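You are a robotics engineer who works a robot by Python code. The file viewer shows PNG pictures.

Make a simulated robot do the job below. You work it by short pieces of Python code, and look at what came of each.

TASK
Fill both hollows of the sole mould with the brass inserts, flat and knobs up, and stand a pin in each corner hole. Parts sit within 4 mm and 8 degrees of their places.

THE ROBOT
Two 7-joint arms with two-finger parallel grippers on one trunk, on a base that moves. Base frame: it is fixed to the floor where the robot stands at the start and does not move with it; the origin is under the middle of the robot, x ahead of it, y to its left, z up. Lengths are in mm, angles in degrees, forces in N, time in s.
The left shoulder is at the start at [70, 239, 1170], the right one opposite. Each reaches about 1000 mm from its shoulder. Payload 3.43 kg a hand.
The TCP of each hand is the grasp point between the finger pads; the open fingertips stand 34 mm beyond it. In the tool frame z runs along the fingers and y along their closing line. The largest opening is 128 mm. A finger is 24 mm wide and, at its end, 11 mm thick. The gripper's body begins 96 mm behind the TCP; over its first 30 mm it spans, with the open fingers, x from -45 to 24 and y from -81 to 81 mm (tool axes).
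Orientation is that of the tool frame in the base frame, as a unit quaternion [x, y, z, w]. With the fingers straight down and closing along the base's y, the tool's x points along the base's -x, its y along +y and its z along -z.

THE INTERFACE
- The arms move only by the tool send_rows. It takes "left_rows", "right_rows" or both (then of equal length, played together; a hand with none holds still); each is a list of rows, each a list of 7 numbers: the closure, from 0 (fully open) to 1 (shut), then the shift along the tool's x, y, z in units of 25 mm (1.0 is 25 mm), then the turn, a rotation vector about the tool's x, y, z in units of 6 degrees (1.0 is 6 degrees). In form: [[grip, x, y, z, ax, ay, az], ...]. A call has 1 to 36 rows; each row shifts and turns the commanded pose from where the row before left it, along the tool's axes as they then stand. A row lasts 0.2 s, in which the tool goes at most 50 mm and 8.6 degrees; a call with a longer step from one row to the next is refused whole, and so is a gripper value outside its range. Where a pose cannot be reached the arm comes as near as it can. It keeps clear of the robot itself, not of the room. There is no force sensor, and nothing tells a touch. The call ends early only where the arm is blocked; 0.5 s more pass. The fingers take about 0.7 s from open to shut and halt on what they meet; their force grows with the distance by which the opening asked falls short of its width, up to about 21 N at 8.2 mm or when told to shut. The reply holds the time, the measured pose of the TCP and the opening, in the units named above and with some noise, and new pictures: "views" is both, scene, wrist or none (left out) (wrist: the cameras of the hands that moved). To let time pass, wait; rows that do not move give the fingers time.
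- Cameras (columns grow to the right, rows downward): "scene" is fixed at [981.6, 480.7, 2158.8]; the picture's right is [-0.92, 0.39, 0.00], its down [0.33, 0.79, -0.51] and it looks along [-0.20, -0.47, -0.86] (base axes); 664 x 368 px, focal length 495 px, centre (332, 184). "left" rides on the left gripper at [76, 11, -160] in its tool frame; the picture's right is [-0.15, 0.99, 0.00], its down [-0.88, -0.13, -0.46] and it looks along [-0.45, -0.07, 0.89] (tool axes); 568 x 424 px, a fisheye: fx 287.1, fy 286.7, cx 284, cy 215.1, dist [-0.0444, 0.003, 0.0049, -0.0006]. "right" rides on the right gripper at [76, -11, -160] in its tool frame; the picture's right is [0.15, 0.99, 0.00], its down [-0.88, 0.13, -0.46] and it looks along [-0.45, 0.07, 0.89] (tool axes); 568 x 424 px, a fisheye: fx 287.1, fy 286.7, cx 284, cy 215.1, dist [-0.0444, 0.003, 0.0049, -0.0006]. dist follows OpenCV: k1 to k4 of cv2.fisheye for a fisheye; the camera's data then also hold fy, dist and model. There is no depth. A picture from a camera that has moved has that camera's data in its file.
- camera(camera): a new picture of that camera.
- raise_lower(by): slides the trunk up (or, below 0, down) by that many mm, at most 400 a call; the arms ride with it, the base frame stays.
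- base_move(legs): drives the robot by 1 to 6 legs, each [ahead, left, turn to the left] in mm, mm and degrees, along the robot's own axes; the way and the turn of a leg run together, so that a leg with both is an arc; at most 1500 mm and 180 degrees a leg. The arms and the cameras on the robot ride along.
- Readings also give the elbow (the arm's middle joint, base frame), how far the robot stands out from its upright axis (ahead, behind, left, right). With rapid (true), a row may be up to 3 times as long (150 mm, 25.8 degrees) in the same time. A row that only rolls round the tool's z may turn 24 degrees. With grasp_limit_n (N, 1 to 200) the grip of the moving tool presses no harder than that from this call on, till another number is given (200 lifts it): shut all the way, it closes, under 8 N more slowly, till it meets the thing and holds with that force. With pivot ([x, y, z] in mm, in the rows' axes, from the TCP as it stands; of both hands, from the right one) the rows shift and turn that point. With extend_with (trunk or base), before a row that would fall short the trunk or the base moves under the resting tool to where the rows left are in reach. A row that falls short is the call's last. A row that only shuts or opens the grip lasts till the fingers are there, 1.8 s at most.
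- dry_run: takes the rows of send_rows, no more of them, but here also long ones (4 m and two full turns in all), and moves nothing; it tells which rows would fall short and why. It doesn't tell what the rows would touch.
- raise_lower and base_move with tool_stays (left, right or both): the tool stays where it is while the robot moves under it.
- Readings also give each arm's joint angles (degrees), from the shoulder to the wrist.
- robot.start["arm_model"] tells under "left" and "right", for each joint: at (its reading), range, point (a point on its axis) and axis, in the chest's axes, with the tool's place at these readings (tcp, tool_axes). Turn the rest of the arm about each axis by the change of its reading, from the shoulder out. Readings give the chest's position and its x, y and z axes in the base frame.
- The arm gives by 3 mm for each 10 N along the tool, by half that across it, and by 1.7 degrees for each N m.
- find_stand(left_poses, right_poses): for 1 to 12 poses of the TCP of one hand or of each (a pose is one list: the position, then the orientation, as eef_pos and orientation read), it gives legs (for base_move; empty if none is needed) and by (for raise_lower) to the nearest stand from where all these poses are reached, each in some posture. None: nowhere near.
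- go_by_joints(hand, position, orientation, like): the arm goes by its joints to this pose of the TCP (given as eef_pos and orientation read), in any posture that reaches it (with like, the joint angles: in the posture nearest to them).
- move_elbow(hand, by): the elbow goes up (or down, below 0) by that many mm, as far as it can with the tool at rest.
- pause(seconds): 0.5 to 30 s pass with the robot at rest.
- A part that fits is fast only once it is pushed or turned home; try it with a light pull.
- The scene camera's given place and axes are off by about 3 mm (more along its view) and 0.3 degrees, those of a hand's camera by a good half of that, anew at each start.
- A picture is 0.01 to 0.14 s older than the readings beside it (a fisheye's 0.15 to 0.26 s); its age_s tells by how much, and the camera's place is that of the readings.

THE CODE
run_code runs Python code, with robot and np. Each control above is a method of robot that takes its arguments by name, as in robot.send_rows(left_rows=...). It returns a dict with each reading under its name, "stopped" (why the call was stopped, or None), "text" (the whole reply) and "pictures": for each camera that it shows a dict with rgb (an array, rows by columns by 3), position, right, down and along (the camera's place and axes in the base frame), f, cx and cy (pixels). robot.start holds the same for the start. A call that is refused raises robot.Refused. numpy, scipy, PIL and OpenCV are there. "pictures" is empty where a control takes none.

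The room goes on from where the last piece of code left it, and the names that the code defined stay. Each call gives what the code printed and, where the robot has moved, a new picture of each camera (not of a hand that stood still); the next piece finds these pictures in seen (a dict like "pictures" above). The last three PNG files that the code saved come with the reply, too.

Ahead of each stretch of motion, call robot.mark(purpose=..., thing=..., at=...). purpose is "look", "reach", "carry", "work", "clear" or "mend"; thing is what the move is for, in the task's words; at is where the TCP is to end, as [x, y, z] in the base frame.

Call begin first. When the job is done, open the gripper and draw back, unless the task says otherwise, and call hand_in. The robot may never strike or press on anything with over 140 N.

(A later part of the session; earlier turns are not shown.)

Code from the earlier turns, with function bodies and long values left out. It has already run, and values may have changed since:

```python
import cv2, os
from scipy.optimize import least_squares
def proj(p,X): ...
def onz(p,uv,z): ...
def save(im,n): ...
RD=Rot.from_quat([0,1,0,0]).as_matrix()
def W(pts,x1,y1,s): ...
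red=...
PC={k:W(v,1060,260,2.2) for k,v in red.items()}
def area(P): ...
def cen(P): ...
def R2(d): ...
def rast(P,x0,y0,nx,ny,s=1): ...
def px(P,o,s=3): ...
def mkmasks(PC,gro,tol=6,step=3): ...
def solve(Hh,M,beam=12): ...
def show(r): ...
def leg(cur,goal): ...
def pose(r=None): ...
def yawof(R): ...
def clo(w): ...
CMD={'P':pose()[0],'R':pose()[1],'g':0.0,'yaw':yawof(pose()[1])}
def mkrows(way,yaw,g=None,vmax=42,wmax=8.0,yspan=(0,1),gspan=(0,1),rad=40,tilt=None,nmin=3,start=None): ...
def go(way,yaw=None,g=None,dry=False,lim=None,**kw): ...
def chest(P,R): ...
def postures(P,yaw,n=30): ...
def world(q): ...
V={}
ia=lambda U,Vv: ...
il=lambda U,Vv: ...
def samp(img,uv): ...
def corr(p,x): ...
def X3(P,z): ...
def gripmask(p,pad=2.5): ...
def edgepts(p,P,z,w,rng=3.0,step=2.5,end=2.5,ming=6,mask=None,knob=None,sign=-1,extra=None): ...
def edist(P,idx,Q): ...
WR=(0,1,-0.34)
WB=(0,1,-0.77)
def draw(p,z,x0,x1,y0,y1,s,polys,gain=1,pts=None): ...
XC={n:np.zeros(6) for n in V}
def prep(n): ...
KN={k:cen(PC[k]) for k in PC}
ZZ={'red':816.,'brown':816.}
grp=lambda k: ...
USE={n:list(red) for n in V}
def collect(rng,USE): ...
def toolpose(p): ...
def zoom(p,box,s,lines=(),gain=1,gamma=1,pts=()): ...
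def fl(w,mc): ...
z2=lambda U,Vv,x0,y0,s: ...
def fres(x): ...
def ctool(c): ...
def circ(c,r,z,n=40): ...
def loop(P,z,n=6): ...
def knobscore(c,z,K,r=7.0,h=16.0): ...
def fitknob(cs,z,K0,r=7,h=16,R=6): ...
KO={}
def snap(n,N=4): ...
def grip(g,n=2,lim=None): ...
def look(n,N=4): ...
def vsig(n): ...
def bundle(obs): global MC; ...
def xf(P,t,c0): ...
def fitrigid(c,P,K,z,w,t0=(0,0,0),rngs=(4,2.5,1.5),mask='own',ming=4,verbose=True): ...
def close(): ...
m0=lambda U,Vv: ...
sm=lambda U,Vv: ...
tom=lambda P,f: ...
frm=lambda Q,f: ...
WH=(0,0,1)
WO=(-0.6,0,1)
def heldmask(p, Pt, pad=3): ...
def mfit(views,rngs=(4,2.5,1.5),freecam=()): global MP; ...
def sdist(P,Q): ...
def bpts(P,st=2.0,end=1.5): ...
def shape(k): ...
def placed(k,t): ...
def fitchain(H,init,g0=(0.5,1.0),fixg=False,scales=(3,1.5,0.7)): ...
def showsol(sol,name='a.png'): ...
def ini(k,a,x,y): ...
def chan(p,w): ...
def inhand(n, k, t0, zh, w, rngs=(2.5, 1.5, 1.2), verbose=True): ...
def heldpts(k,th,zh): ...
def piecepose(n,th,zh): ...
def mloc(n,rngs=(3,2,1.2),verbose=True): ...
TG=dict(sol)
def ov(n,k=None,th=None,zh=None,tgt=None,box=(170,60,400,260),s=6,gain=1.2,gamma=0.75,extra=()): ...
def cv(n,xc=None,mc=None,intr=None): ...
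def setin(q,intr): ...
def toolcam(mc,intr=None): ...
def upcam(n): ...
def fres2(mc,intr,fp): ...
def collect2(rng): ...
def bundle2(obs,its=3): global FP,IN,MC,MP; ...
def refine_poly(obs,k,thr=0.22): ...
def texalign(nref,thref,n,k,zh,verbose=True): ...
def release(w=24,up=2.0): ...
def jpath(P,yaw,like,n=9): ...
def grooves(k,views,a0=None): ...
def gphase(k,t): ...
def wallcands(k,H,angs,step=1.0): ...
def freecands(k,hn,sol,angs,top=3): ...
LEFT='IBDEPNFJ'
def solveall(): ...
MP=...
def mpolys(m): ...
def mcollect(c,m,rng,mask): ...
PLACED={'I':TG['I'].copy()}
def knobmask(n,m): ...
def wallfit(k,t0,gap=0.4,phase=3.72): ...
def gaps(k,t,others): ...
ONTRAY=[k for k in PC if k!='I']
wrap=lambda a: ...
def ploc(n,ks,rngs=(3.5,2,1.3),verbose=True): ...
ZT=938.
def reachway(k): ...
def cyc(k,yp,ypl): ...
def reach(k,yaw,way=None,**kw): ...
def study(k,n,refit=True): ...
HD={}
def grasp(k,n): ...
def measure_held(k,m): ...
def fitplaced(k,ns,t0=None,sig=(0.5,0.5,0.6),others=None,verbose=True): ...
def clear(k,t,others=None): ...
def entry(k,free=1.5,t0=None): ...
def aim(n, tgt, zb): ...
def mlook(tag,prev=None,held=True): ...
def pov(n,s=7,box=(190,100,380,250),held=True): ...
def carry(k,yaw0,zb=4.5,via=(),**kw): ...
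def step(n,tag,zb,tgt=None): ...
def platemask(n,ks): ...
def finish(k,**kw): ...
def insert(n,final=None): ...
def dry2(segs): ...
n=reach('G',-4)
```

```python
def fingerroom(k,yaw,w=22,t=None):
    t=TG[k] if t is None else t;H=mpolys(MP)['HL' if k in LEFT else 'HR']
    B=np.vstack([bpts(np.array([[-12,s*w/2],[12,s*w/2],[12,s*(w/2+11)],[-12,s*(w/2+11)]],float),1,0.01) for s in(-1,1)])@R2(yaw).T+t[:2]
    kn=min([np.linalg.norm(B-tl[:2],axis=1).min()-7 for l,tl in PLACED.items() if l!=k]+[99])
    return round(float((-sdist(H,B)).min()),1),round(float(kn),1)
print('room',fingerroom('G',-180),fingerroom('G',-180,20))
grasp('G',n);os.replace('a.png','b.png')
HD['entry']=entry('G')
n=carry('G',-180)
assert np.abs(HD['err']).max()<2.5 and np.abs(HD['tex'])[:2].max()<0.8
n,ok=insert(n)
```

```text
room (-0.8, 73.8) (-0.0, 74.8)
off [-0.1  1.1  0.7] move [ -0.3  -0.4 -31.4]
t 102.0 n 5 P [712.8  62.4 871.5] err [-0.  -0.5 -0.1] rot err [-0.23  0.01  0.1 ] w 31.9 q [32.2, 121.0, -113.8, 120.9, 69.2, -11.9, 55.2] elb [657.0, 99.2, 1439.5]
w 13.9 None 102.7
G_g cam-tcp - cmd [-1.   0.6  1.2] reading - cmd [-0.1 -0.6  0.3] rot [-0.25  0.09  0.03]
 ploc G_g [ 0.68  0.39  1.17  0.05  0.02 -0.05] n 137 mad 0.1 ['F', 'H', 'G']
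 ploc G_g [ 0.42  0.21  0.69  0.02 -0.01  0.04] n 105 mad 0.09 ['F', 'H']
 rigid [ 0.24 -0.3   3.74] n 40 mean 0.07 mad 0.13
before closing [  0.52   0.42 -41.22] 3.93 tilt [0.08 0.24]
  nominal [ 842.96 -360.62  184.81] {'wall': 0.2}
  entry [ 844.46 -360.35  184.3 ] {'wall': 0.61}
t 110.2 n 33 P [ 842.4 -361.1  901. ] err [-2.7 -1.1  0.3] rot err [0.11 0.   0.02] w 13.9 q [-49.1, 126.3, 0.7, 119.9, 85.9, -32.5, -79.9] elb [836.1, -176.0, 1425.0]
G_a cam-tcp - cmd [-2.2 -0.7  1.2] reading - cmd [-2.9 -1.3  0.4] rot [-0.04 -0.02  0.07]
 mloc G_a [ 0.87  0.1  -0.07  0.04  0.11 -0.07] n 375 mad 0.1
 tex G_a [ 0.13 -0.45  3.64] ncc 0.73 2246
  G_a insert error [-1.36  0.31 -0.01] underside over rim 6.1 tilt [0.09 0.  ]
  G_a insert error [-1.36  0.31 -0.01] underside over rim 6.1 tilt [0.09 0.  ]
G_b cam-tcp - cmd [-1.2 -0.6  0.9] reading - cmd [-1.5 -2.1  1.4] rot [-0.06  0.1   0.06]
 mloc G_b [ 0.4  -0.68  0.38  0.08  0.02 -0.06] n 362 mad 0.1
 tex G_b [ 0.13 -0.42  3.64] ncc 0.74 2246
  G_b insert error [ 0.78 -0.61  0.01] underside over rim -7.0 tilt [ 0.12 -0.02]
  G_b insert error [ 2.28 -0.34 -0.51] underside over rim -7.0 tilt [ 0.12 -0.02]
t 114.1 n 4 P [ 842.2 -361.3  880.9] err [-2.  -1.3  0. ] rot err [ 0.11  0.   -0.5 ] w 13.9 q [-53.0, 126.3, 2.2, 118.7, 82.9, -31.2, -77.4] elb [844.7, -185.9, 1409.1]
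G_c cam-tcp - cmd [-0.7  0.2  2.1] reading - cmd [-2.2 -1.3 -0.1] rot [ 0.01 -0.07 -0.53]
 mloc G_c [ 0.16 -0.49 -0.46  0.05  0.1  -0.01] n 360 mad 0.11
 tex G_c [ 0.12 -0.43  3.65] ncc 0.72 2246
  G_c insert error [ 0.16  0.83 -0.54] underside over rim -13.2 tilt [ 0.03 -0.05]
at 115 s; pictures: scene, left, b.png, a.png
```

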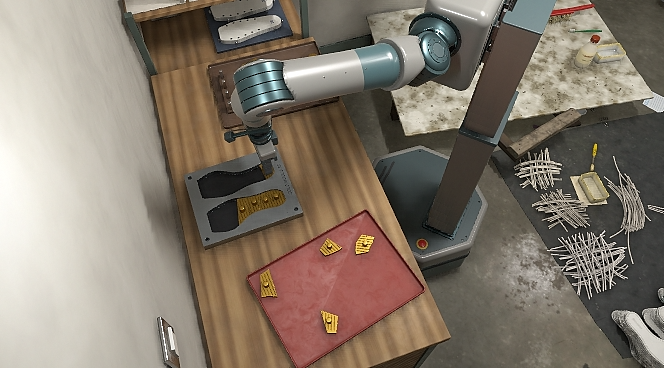

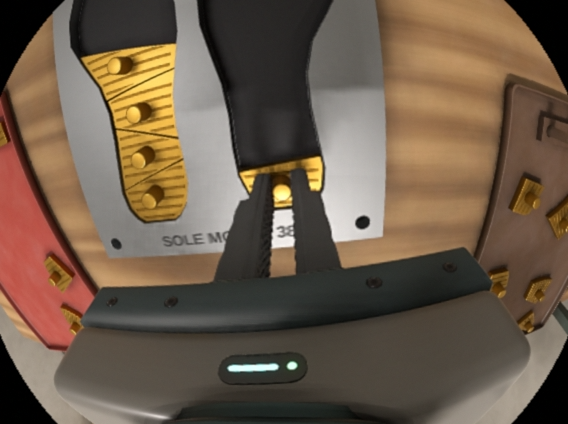

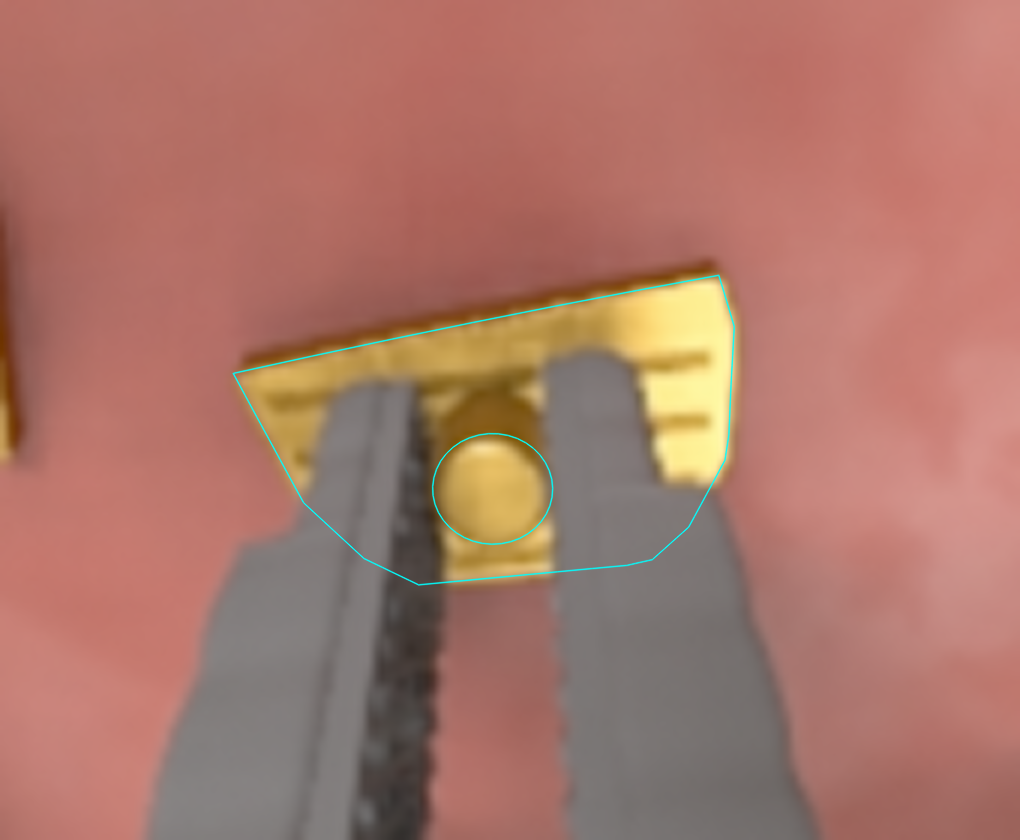

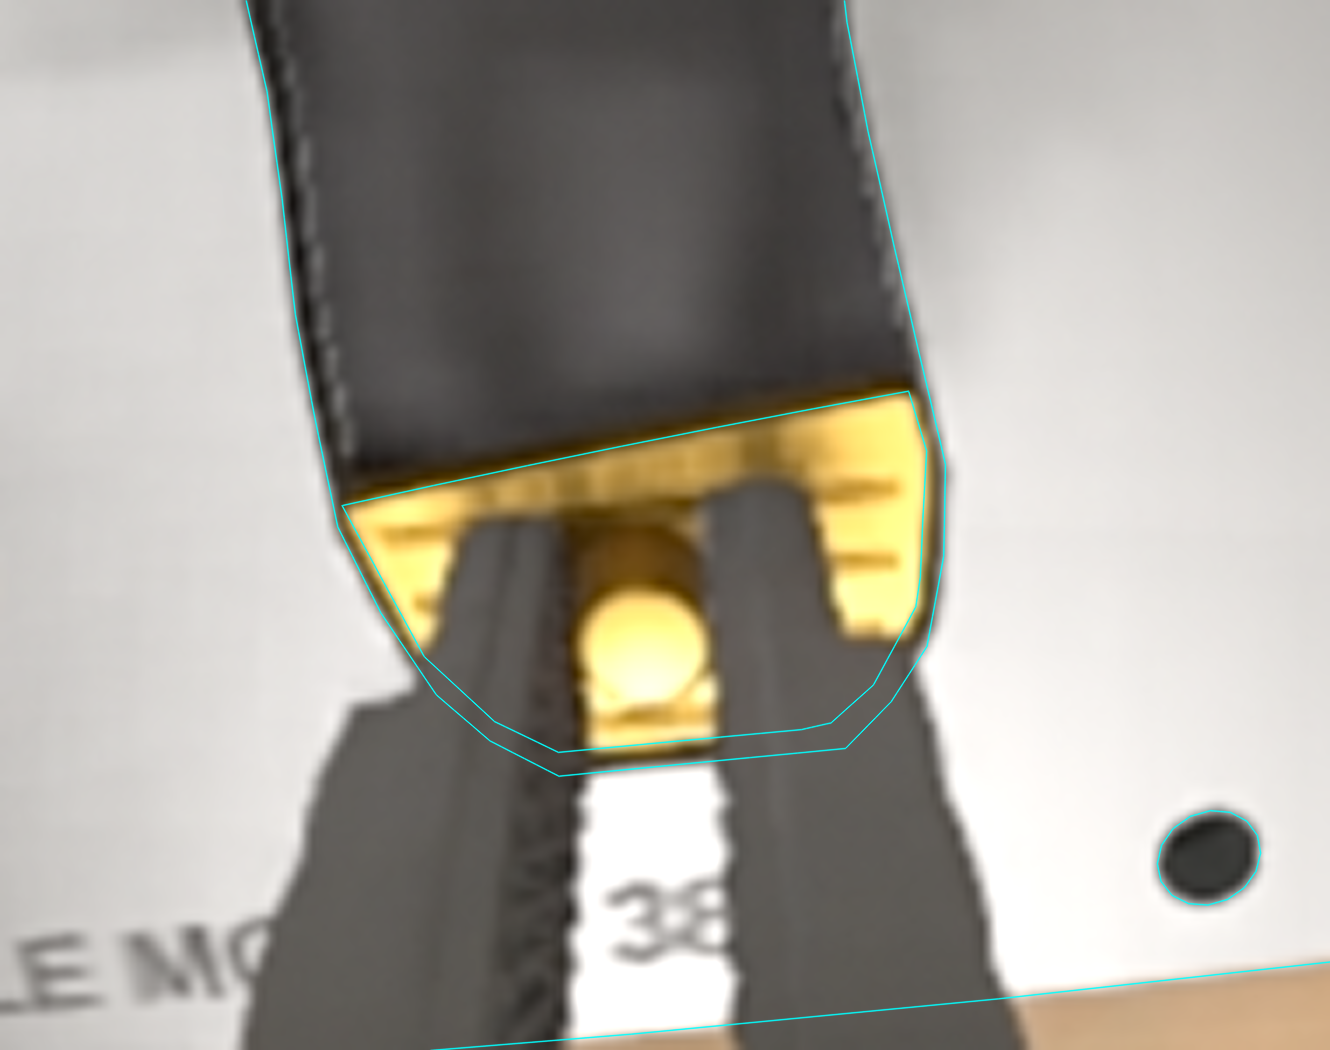

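```python
finish('G',w=20)
for k,yp,ypl in[('A',-178,0),('A',-10,-192),('F',20,0),('H',61,0),('H',-119,-180),('C',-24,0)]:
    print(k,end=' ');cyc(k,yp,ypl)
```

```text
w 19.9 None
t 117.3 n 5 P [ 843.1 -361.4  938.2] err [-1.1 -1.4  0.2] rot err [0.11 0.   0.08] w 19.9 q [-41.7, 126.9, -1.9, 122.0, 91.5, -35.0, -83.6] elb [824.1, -162.9, 1451.2]
G_d cam-tcp - cmd [-1.8 -0.1  1.8] reading - cmd [-1.  -1.4  0.4] rot [ 0.14 -0.01  0.07]
 mloc G_d [ 0.29 -0.83 -0.34 -0.02  0.03 -0.15] n 417 mad 0.1
 placed G [ 842.78 -359.81  184.56] vs [ 843.12 -359.79  184.27] n 27 mad 0.09
A [8, 19] every row is in reach
A [10, 21] every row is in reach
F [12, 20] every row is in reach
H [14, 26] every row is in reach
H [9, 21] every row is in reach
C [11, 23] every row is in reach
at 118 s; pictures: scene, left, b.png
```

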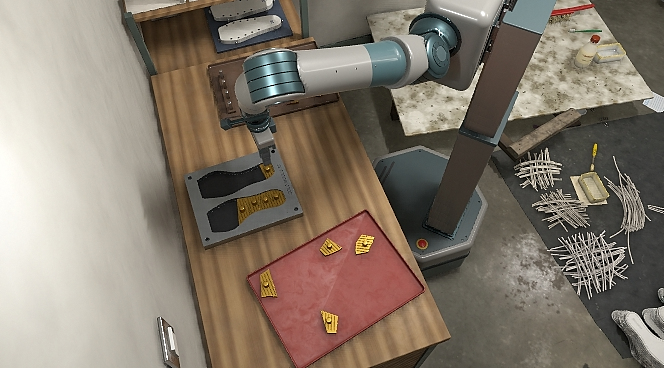

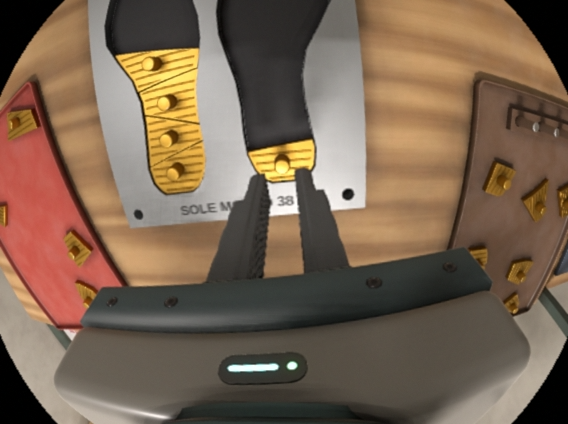

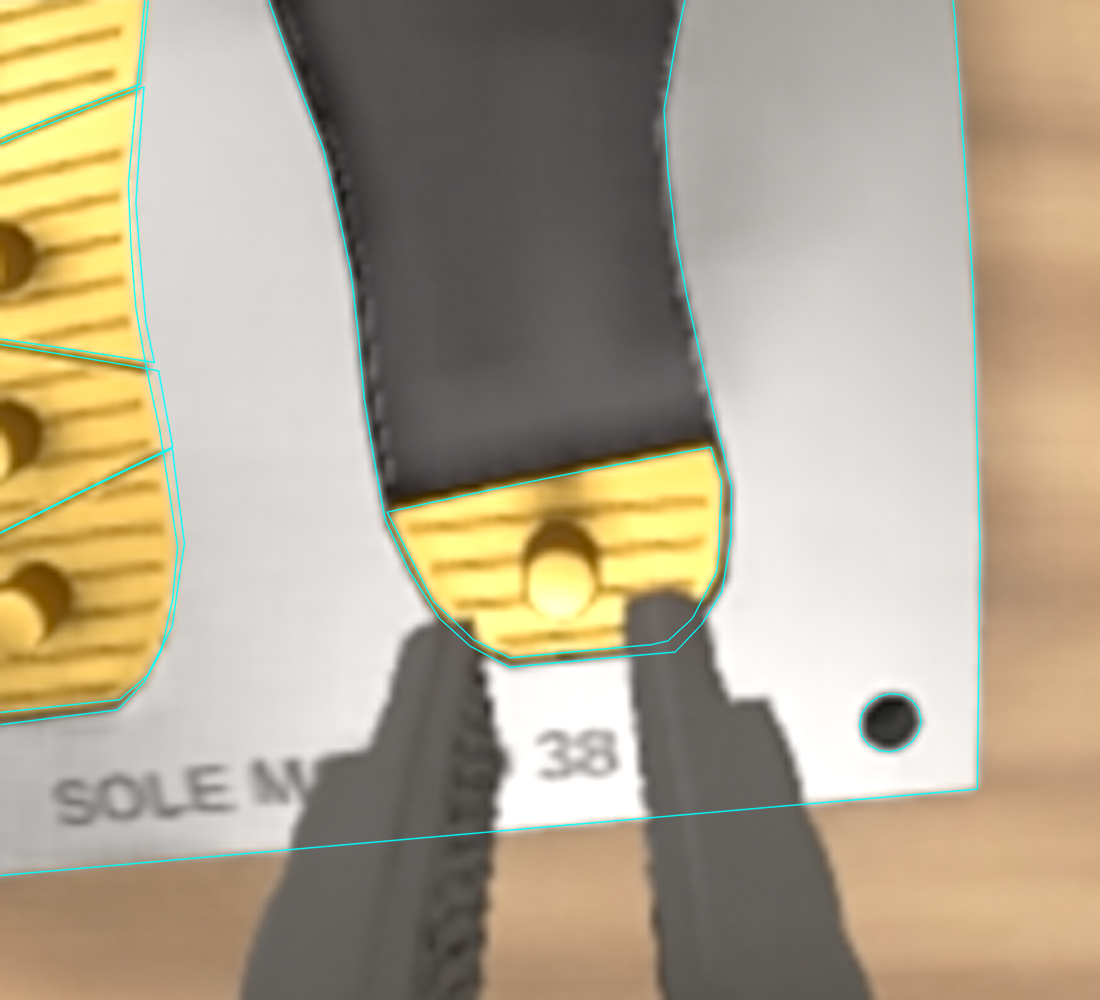

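```python
n=reach('A',-178);study('A',n)
```

```text
t 120.9 n 13 P [969.2 -11.1 904.2] err [-1.8  0.9  0.6] rot err [-0.46  0.11 -0.4 ] w 32.0 q [9.5, 109.1, -66.7, 89.1, 123.5, -38.3, -159.6] elb [749.5, 35.3, 1394.6]
A_h cam-tcp - cmd [-0.8 -0.6  1.4] reading - cmd [-1.8  0.7  0.5] rot [-0.19  0.2  -0.46]
 ploc A_h [ 0.78  0.07  0.36 -0.04 -0.02  0.  ] n 59 mad 0.12 ['A', 'C']
cost 509 n 11212 z [832.42 833.19 846.91] +- [ 0.83 30.    0.84] rel 0.25 MC [-0.56  1.17 -0.8  -0.04 -0.22 -0.1 ] IN [1.13 0.24 0.49]
cost 484 n 11194 z [832.44 833.19 846.96] +- [ 0.83 30.    0.84] rel 0.25 MC [-0.56  1.18 -0.81 -0.03 -0.22 -0.1 ] IN [1.14 0.23 0.48]
knob [970.11 -10.87] [-0.6  0. ] ['M0', 'B_h', 'B_g', 'D_h', 'D_g', 'A_h']
A [ 948.62 -362.88  177.27] wall gap [0.35 0.45 0.53 0.64] (np.float64(3.44), np.float64(0.06))
{'C': [0.5, 0.57, 0.62], 'H': [1.03, 1.14, 1.23]}
at 121 s; pictures: scene, left, a.png
```

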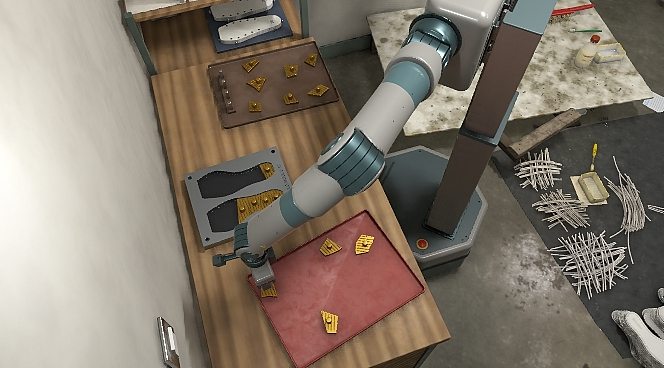

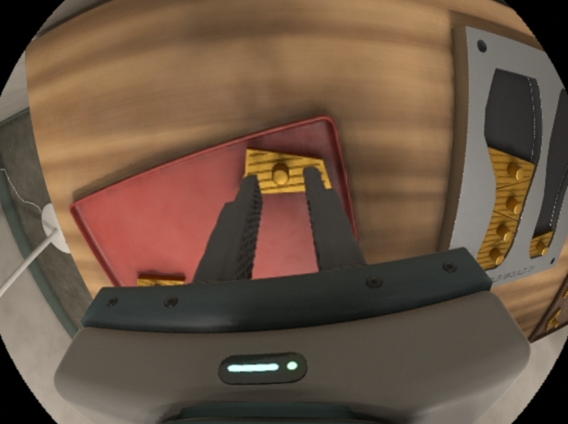

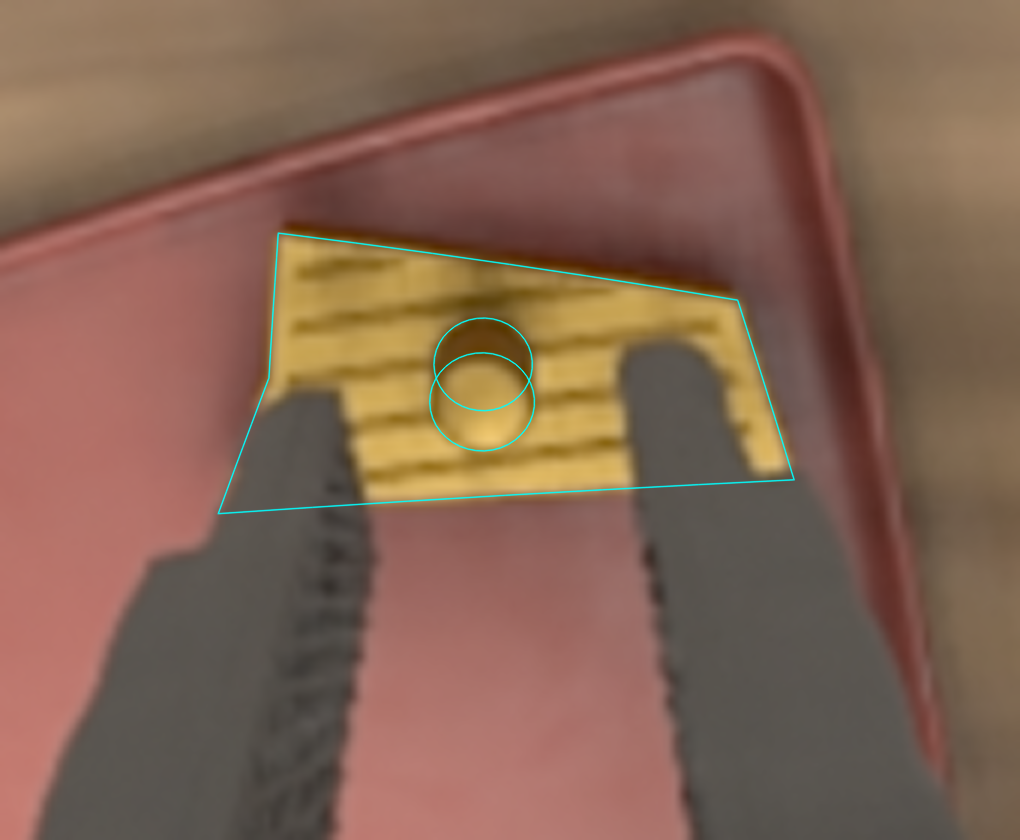

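```python
_bundle2=bundle2
def bundle2(obs,its=3):
    f0=MP[:3].copy();_bundle2(obs,its)
    for D in(PLACED,TG):
        for k,t in D.items(): D[k]=np.r_[frm(tom(t[:2],f0),MP[:3]),t[2]+MP[2]-f0[2]]
def aloc(n,ks,rngs=(3.5,2,1.3),verbose=True):
    p=V[n];chan(p,WH);chan(p,WO);x=XC[n].copy();sg=np.array([2,2,1.5,.12,.12,.2]);Ps=mpolys(MP)
    for rng in rngs:
        c=cv(n,x);ob=[];p['mask2']=p['mask'].copy();XC[n]=x
        if np.linalg.norm(c['position'][:2]-MP[:2])<520:
            platemask(n,list(PLACED));m=knobmask(n,p['mask2'])
            for k,E in mcollect(c,MP,rng,m).items():
                if len(E):
                    E=E[np.linalg.norm(onz(c,E[:,1:3],MP[3])[:,:2]-c['position'][:2],axis=1)<1.7*(c['position'][2]-MP[3])]
                    if len(E): ob.append((k,Ps[k],MP[3],E,0.5 if k=='MO' else 0.8))
        for k in ks:
            z=ZZ[grp(k)]
            if np.linalg.norm(KN[k]-c['position'][:2])>1.4*(c['position'][2]-z): continue
            E=edgepts(c,PC[k],z,WR if k in red else WB,rng=rng,mask=p['mask'],knob=KN[k],ming=4,end=2)
            if len(E): ob.append((k,PC[k],z,E,1))
        def rr(x):
            c=cv(n,x);return np.concatenate([edist(P,E[:,0].astype(int),onz(c,E[:,1:3],z)[:,:2])*E[:,3]*w for k,P,z,E,w in ob])
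        def f(x): r=rr(x)/0.5;return np.r_[r/(1+(r/0.7)**2)**0.35,x/sg]
        s=least_squares(f,x,max_nfev=10);x=s.x
    XC[n]=x;r=rr(x);sd=np.sqrt(np.diag(np.linalg.inv(s.jac.T@s.jac)))
    if verbose: print(' aloc',n,x.round(2),'sd z',sd[2].round(2),'n',len(r),'mad',np.median(abs(r)).round(2),[o[0] for o in ob])
    return len(r)
def measure_held(k,m):
    ks=[l for l in ONTRAY if grp(l)==grp(k)];w=WR if k in red else WB;z=ZZ[grp(k)]
    aloc(m,ks+[k]);x1=XC[m].copy()
    try:
        if aloc(m,ks,rngs=(1.5,))<70: XC[m]=x1
        else: USE[m]=ks
    except Exception as e: XC[m]=x1
    P,Rt=ctool(cv(m));U=Rt@RD.T;t0=U.T@(np.r_[KO[k],z]-P);zh=t0[2]
    th=inhand(m,k,np.r_[t0[:2],-yawof(Rt)],zh,w);print('before closing',t0.round(2),round(-yawof(Rt),2),'tilt',np.degrees(U[:2,2]).round(2))
    HD.update(k=k,th=th,zh=zh,ref=m)
    save(zoom(V[m],(200,110,370,250),5,[proj(upcam(m),loop(placed(k,th),zh)),proj(upcam(m),circ(th,7,zh+16))],gamma=0.7),'a.png')
aloc(n,['A','C'])
print('room',fingerroom('A',0))
grasp('A',n);os.replace('a.png','b.png')
HD['entry']=entry('A')
n=carry('A',0)
assert np.abs(HD['err']).max()<2.5 and np.abs(HD['tex'])[:2].max()<0.8
n,ok=insert(n,TG['A']+[0.2,0,0])
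```

```text
aloc A_h [ 0.8  -0.16 -0.2  -0.03  0.1  -0.11] sd z 0.22 n 289 mad 0.1 ['HL', 'HR', 'MO', 'hFL', 'A', 'C']
room (6.5, 71.3)
off [-0.3 -0.7  1.4] move [ -0.6   1.8 -32.5]
t 122.9 n 5 P [969.7 -10.4 870.1] err [-0.7 -0.2 -1. ] rot err [-0.46  0.22 -0.4 ] w 32.0 q [9.1, 105.5, -67.5, 86.8, 121.8, -36.7, -159.1] elb [757.4, 35.8, 1370.5]
w 14.3 None 123.8
A_g cam-tcp - cmd [ 0.5 -0.8  0.3] reading - cmd [-0.8 -0.  -1. ] rot [ 0.06 -0.23 -0.48]
 aloc A_g [ 0.23 -0.01 -0.4  -0.02  0.09 -0.13] sd z 0.27 n 157 mad 0.1 ['HL', 'MO', 'hFL', 'A']
 aloc A_g [-0.66  0.27 -0.03 -0.    0.05  0.05] sd z 0.8 n 129 mad 0.09 ['HL', 'MO', 'hFL']
 rigid [  0.96  -0.05 178.41] n 34 mean -0.05 mad 0.08
before closing [  0.09   0.16 -39.  ] 178.44 tilt [-0.18 -0.06]
  nominal [ 948.62 -362.88  177.27] {'wall': 0.28}
  entry [ 951.   -363.05  176.32] {'wall': 0.73}
t 131.2 n 33 P [ 950.6 -363.1  897.9] err [-1.  -0.9  1. ] rot err [-0.11  0.   -0.09] w 14.3 q [-54.0, 134.6, -5.4, 99.9, 127.6, -25.2, 55.3] elb [837.7, -237.9, 1430.9]
A_a cam-tcp - cmd [-1.6 -0.1  1.7] reading - cmd [-1.1 -0.9  1. ] rot [-0.07  0.06 -0.26]
 mloc A_a [ 0.52  0.42  0.06 -0.07 -0.08 -0.09] n 350 mad 0.11
 tex A_a [  1.43  -0.07 178.97] ncc 0.77 2258
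  A_a insert error [ 0.71  0.67 -0.36] underside over rim 4.9 tilt [-0.02  0.14]
  A_a insert error [ 0.71  0.67 -0.36] underside over rim 4.9 tilt [-0.02  0.14]
A_b cam-tcp - cmd [-0.7 -0.5  1.7] reading - cmd [-1.7 -1.2  1.5] rot [-0.04  0.06 -0.06]
 mloc A_b [-0.27  0.84  0.59 -0.04 -0.02 -0.15] n 340 mad 0.11
 tex A_b [  1.42  -0.12 178.96] ncc 0.77 2258
  A_b insert error [-0.07  0.04  0.15] underside over rim -6.6 tilt [0.04 0.08]
  A_b insert error [ 2.11 -0.13 -0.8 ] underside over rim -6.6 tilt [0.04 0.08]
t 134.9 n 4 P [ 947.9 -366.   880.9] err [-0.9 -3.2  2.9] rot err [ 0.    0.11 -0.44] w 14.3 q [-56.7, 133.6, -3.0, 99.1, 124.2, -25.0, 59.2] elb [841.3, -236.6, 1412.8]
A_c cam-tcp - cmd [-0.1 -1.6  3.2] reading - cmd [-0.9 -3.2  2.9] rot [-0.06  0.11 -0.44]
 mloc A_c [-0.55  0.87  0.02 -0.   -0.07 -0.04] n 336 mad 0.13
 tex A_c [  1.44  -0.18 179.07] ncc 0.78 2258
  A_c insert error [ 0.45 -0.82 -0.27] underside over rim -12.7 tilt [0.04 0.07]
at 135 s; pictures: scene, left, b.png, a.png
```

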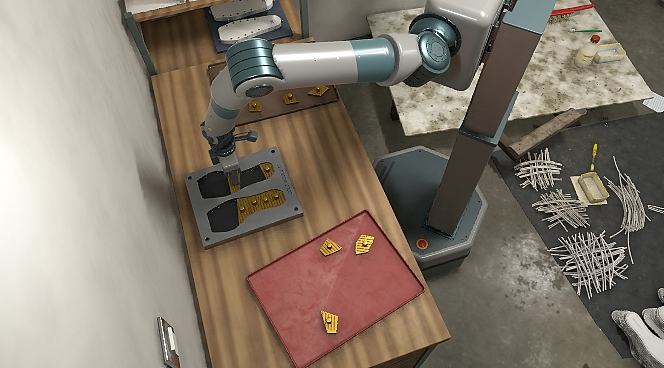

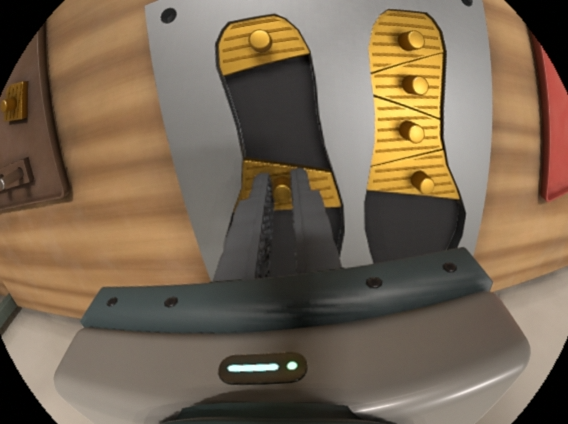

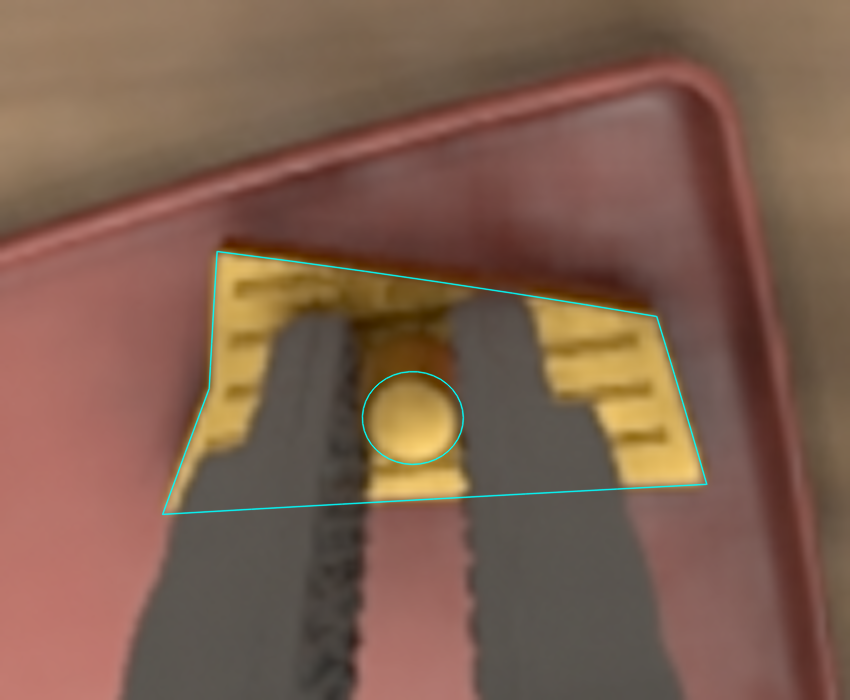

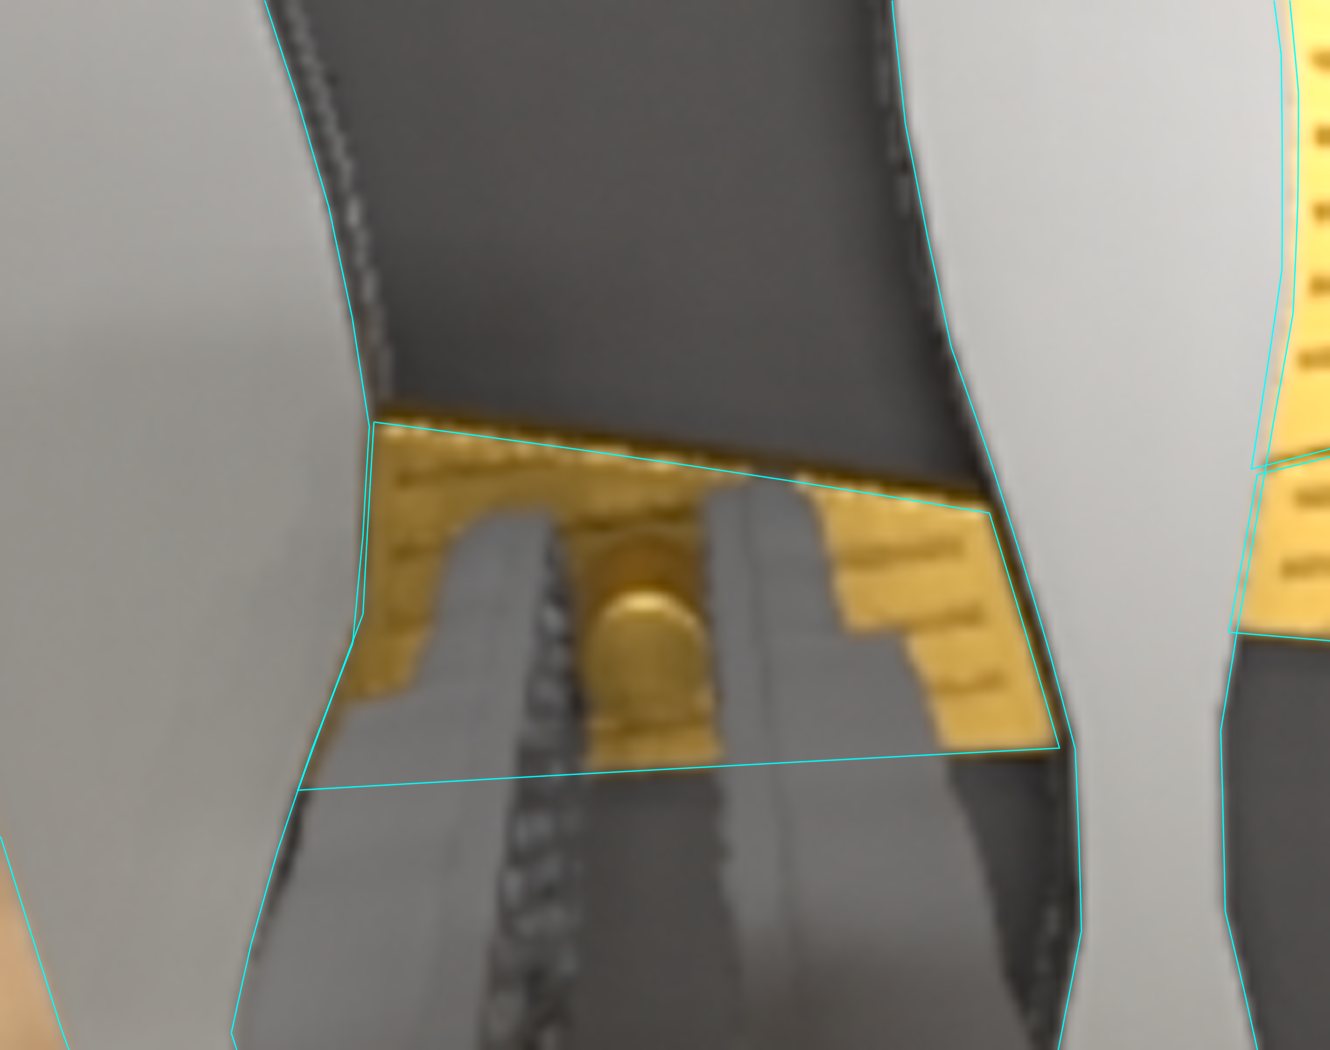

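```python
finish('A')
for k,yp,ypl in[('F',20,0),('H',61,0),('C',-24,0)]:
    print(k,end=' ');cyc(k,yp,ypl)
print(fingerroom('H',0),fingerroom('C',0),fingerroom('F',0))
n=reach('H',61);aloc(n,USE[n]);study('H',n)
```

```text
w 22.1 None
t 137.7 n 5 P [ 945.1 -364.2  937.9] err [-3.7 -1.4 -0.1] rot err [ 0.    0.11 -0.44] w 22.1 q [-47.1, 133.1, -5.5, 102.4, 124.2, -30.8, 59.0] elb [826.6, -212.2, 1453.0]
A_d cam-tcp - cmd [-0.9 -0.6 -0.3] reading - cmd [-3.5 -1.6  0.1] rot [ 0.02  0.05 -0.4 ]
 mloc A_d [-0.1  -0.07  0.98 -0.02  0.12 -0.09] n 429 mad 0.12
 placed A [ 949.   -363.18  177.16] vs [ 949.27 -363.7   177.  ] n 39 mad 0.13
F [8, 16] every row is in reach
H [10, 22] every row is in reach
C [11, 23] every row is in reach
(0.2, 30.9) (6.3, 25.9) (-3.6, 56.2)
t 141.8 n 16 P [664.7 -15.7 903. ] err [-1.4 -1.3 -0.1] rot err [-0.2  -0.12 -0.43] w 31.1 q [-34.9, 121.7, -77.5, 137.8, 126.5, 30.9, 77.1] elb [804.4, -77.7, 1438.0]
H_h cam-tcp - cmd [1.  0.5 2.6] reading - cmd [-1.4 -1.3 -0.2] rot [-0.13 -0.17 -0.38]
 ploc H_h [-1.51 -0.26 -0.3  -0.02  0.07  0.05] n 112 mad 0.14 ['F', 'H']
 aloc H_h [-1.61 -0.04 -0.16 -0.08  0.06  0.07] sd z 0.37 n 187 mad 0.1 ['MO', 'hNL', 'F', 'H']
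cost 525 n 11563 z [832.54 833.19 847.02] +- [ 0.83 30.    0.84] rel 0.25 MC [-0.54  1.17 -0.88 -0.04 -0.21 -0.1 ] IN [1.2  0.23 0.45]
cost 500 n 11550 z [832.54 833.19 847.02] +- [ 0.83 30.    0.84] rel 0.25 MC [-0.55  1.17 -0.88 -0.04 -0.21 -0.1 ] IN [1.21 0.24 0.45]
knob [665.84 -14.85] [-0.1  0.2] ['start', 'I0', 'I1', 'I4', 'I5', 'D_h', 'D_g', 'G_h', 'G_g', 'H_h']
H [ 997.38 -394.85  -61.01] wall gap [0.09 0.32 0.37 0.5 ] (np.float64(3.81), np.float64(-0.04))
{'A': [0.41, 0.43, 0.44], 'C': [0.52, 0.55, 0.57]}
at 142 s; pictures: scene, left, b.png, a.png
```

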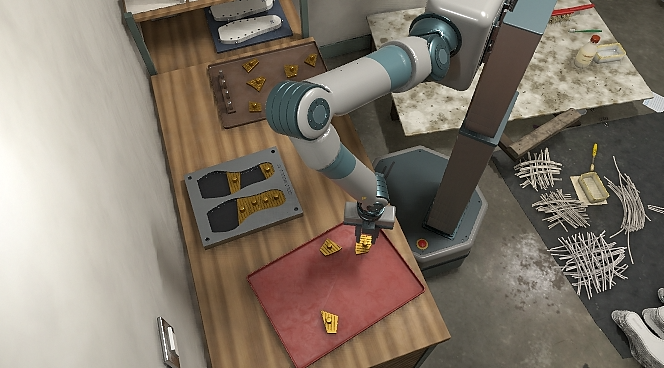

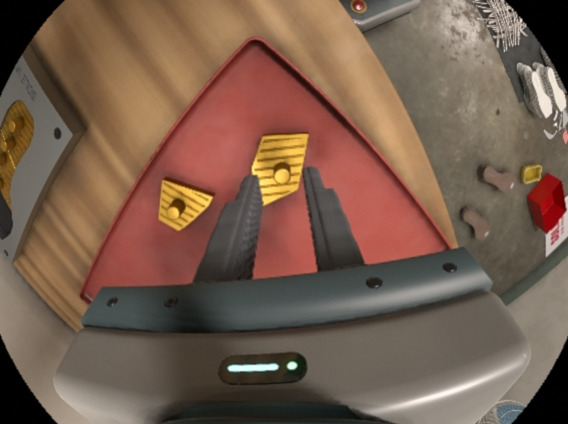

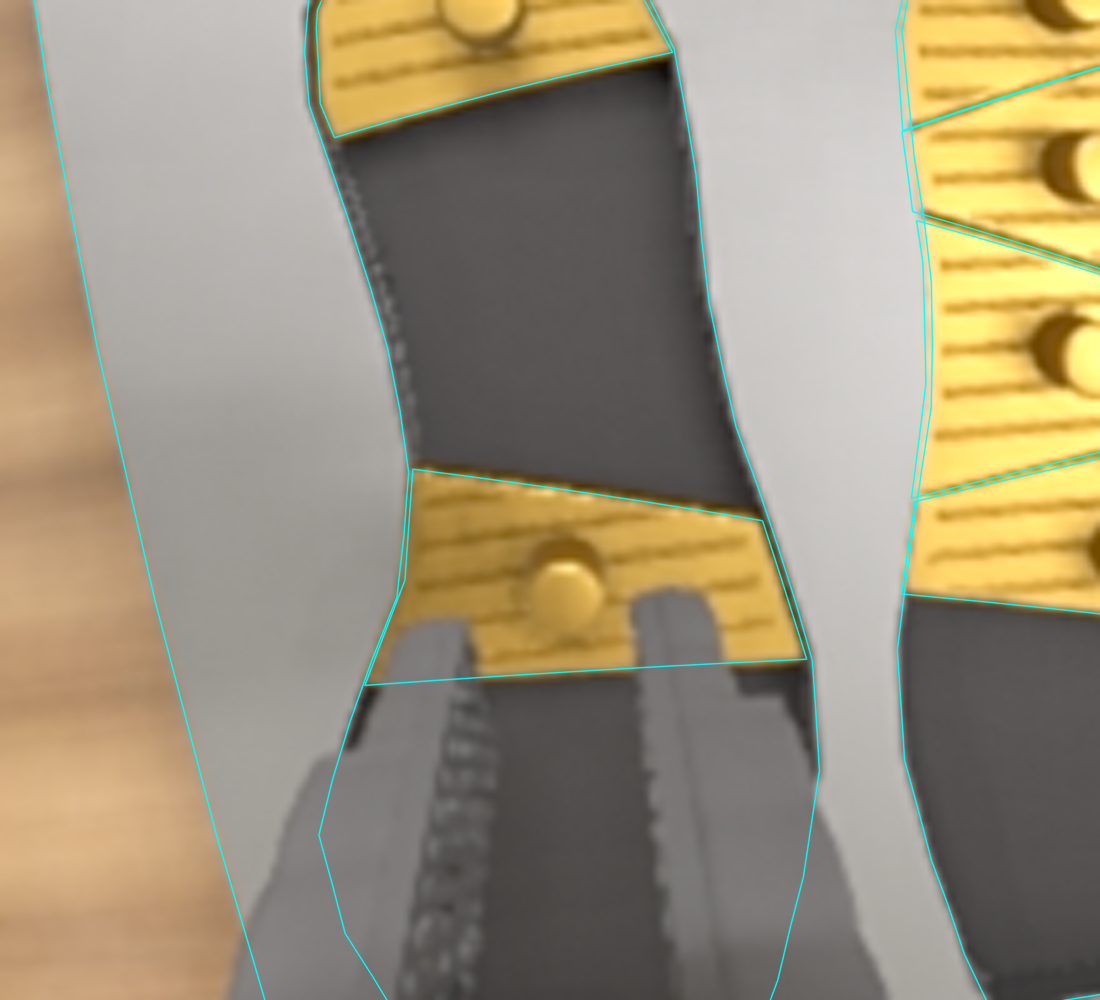

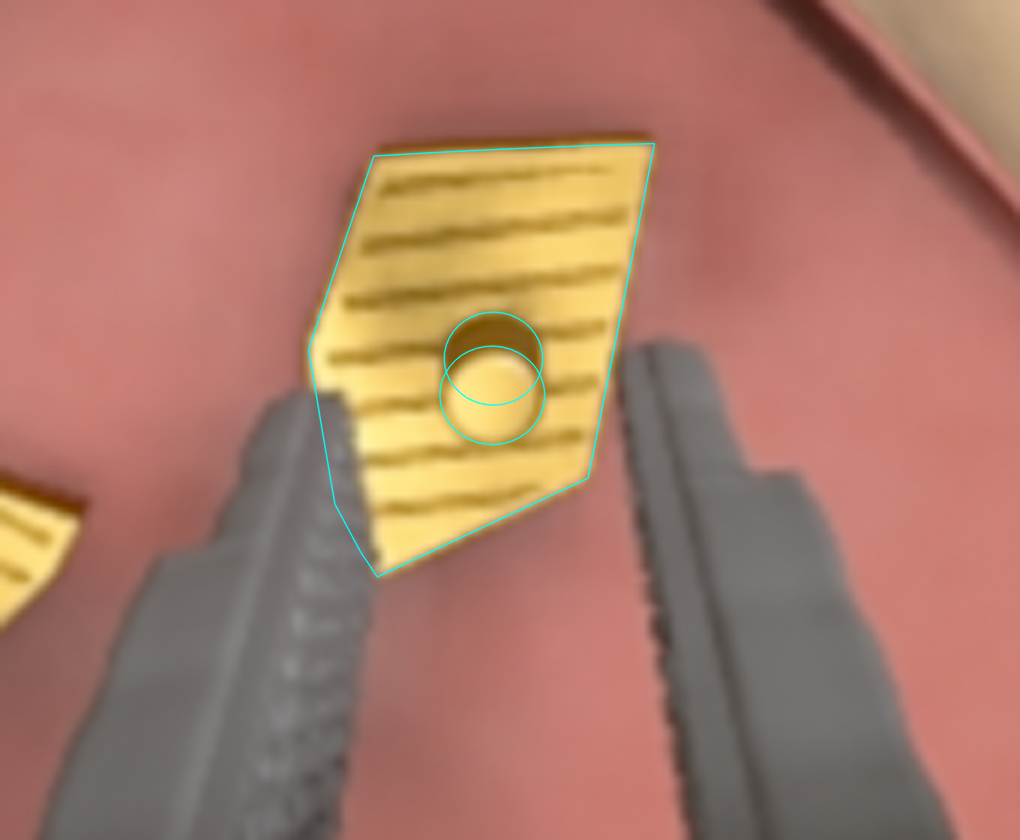

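```python
ZG=41.5
grasp('H',n);os.replace('a.png','b.png')
HD['entry']=entry('H')
def drycarry(yaw0):
    t=HD['entry'];x,y,z=CMD['P'];yaw=yaw0+wrap(t[2]-HD['th'][2]-yaw0)
    rows,e=mkrows([(x,y,ZT),(*t[:2],ZT),(*t[:2],880)],yaw,vmax=38,rad=30,yspan=(0.12,0.88));txt=robot.dry_run(left_rows=rows[:36])['text'];print(len(rows),txt);return 'every row' in txt
assert drycarry(0)
n=carry('H',0)
assert np.abs(HD['err']).max()<2.5 and np.abs(HD['tex'])[:2].max()<0.8
```

```text
off [-0.5  0.2  2.2] move [  0.3  -0.7 -31.2]
t 143.7 n 5 P [666.6 -15.2 871.9] err [ 0.2 -0.1  0. ] rot err [-0.08 -0.31 -0.33] w 31.1 q [-38.8, 117.6, -72.0, 135.4, 132.3, 31.5, 72.8] elb [814.4, -68.8, 1408.0]
w 13.8 None 144.6
H_g cam-tcp - cmd [0.2 0.3 3.1] reading - cmd [0.1 0.2 0.3] rot [-0.15 -0.07 -0.33]
 aloc H_g [-0.71 -0.04 -0.04 -0.04  0.04  0.09] sd z 0.39 n 151 mad 0.1 ['MO', 'hNL', 'F', 'H']
 aloc H_g [-0.39  0.33 -0.51 -0.1   0.02  0.03] sd z 0.48 n 119 mad 0.07 ['MO', 'hNL', 'F']
 rigid [  0.24  -0.04 -60.37] n 39 mean -0.04 mad 0.08
before closing [ -0.08   0.31 -41.83] -60.7 tilt [-0.05  0.24]
  nominal [ 997.38 -394.85  -61.01] {'wall': 0.05, 'A': 0.41}
  entry [ 998.39 -393.62  -61.05] {'wall': 1.23, 'A': 1.3}
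21 every row is in reach
t 149.7 n 20 P [ 999.2 -394.5  901. ] err [-0.3 -1.8  0.2] rot err [-0.46 -0.11 -0.  ] w 13.8 q [-59.2, 132.1, 5.0, 88.2, 129.4, -35.1, 52.5] elb [848.4, -232.4, 1397.8]
H_a cam-tcp - cmd [-1.2 -0.6  2.1] reading - cmd [-0.3 -1.8  0.3] rot [-0.44 -0.05 -0.09]
 mloc H_a [ 1.3  -0.13 -1.31  0.08  0.05  0.11] n 373 mad 0.11
 tex H_a [  0.69  -0.19 -60.13] ncc 0.82 6280
  H_a insert error [1.41 0.19 0.02] underside over rim 4.6 tilt [0.   0.36]
at 150 s; pictures: scene, left, b.png, a.png
```

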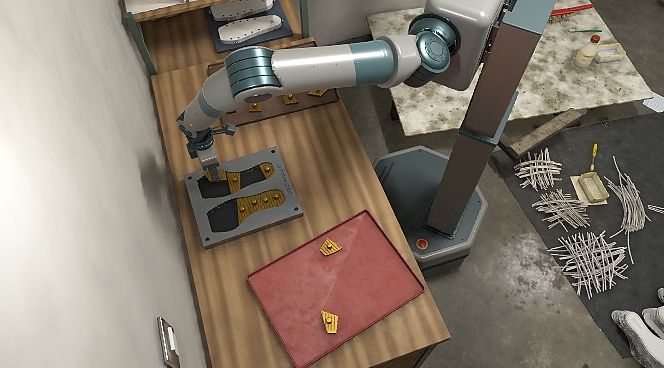

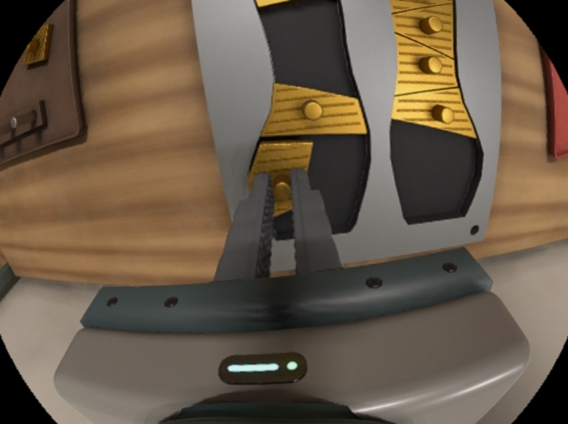

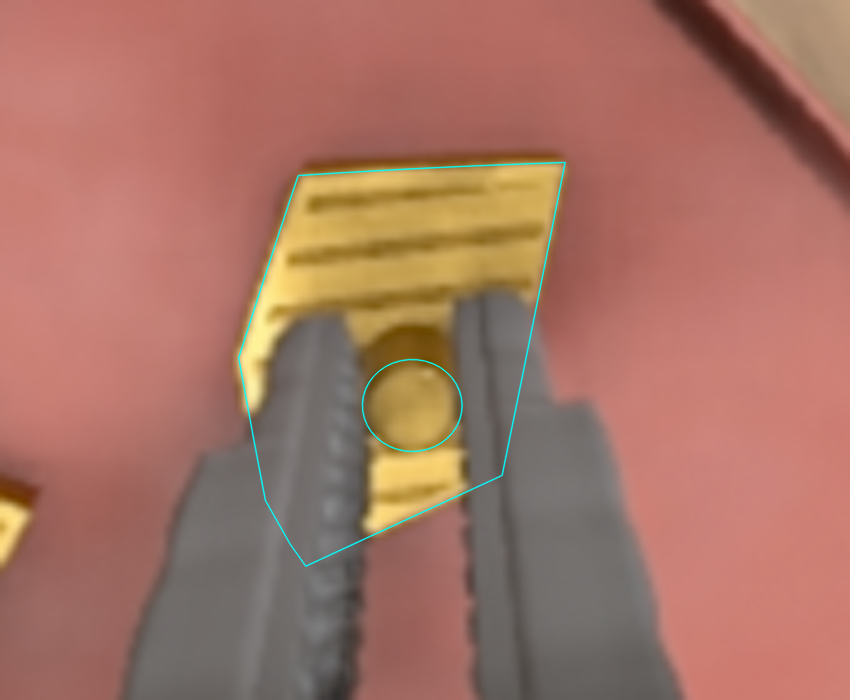

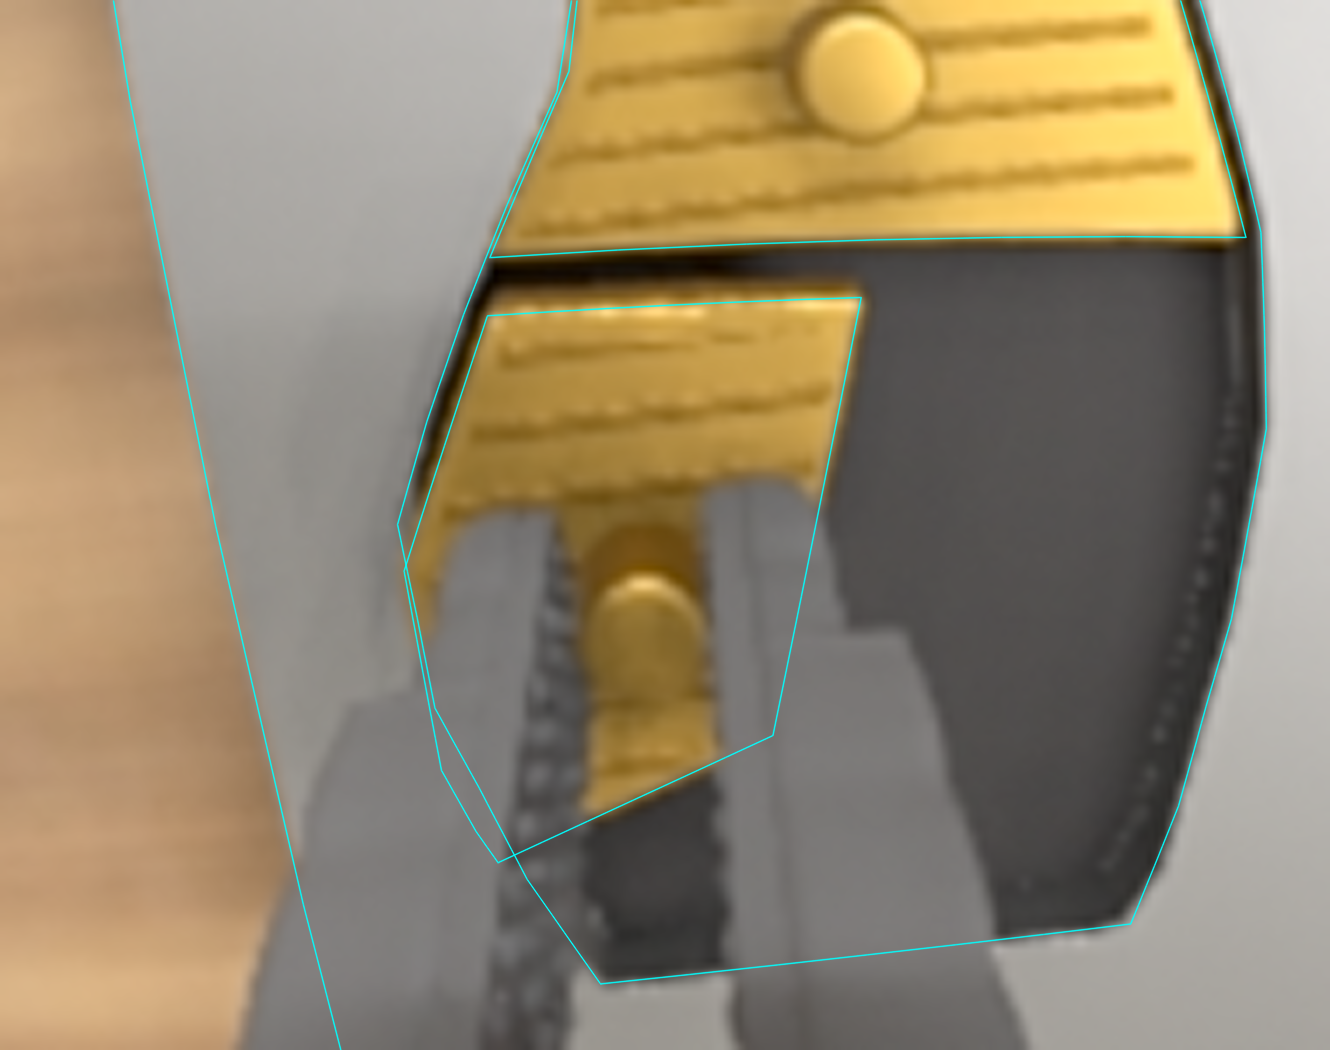

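```python
n,ok=insert(n,TG['H']+[-0.3,-0.25,0])
```

```text
H_a insert error [1.41 0.19 0.02] underside over rim 4.6 tilt [0.   0.36]
H_b cam-tcp - cmd [-0.2 -0.5  1.5] reading - cmd [-1.8 -0.2  0.7] rot [-0.39 -0.17 -0.08]
 mloc H_b [-0.43 -0.02 -0.14  0.04  0.13  0.12] n 360 mad 0.11
 tex H_b [  0.66  -0.16 -60.13] ncc 0.83 6280
  H_b insert error [-0.97  0.16  0.03] underside over rim -6.6 tilt [-0.04  0.35]
  H_b insert error [ 0.34  1.63 -0.01] underside over rim -6.6 tilt [-0.04  0.35]
t 153.4 n 4 P [ 996.7 -396.   884.5] err [-1.1 -1.5  2.5] rot err [-0.34 -0.11  0.12] w 13.8 q [-62.0, 132.4, 5.9, 87.6, 129.0, -33.6, 53.1] elb [850.8, -243.2, 1389.1]
H_c cam-tcp - cmd [-1.7 -0.   2.1] reading - cmd [-1.2 -1.8  2.5] rot [-0.27 -0.13 -0.01]
 mloc H_c [ 1.1  -0.04 -0.66  0.07  0.07  0.04] n 354 mad 0.1
 tex H_c [  0.68  -0.   -60.03] ncc 0.79 6280
  H_c insert error [ 0.16  0.56 -0.01] underside over rim -13.5 tilt [-0.06  0.19]
at 154 s; pictures: scene, left, a.png
```

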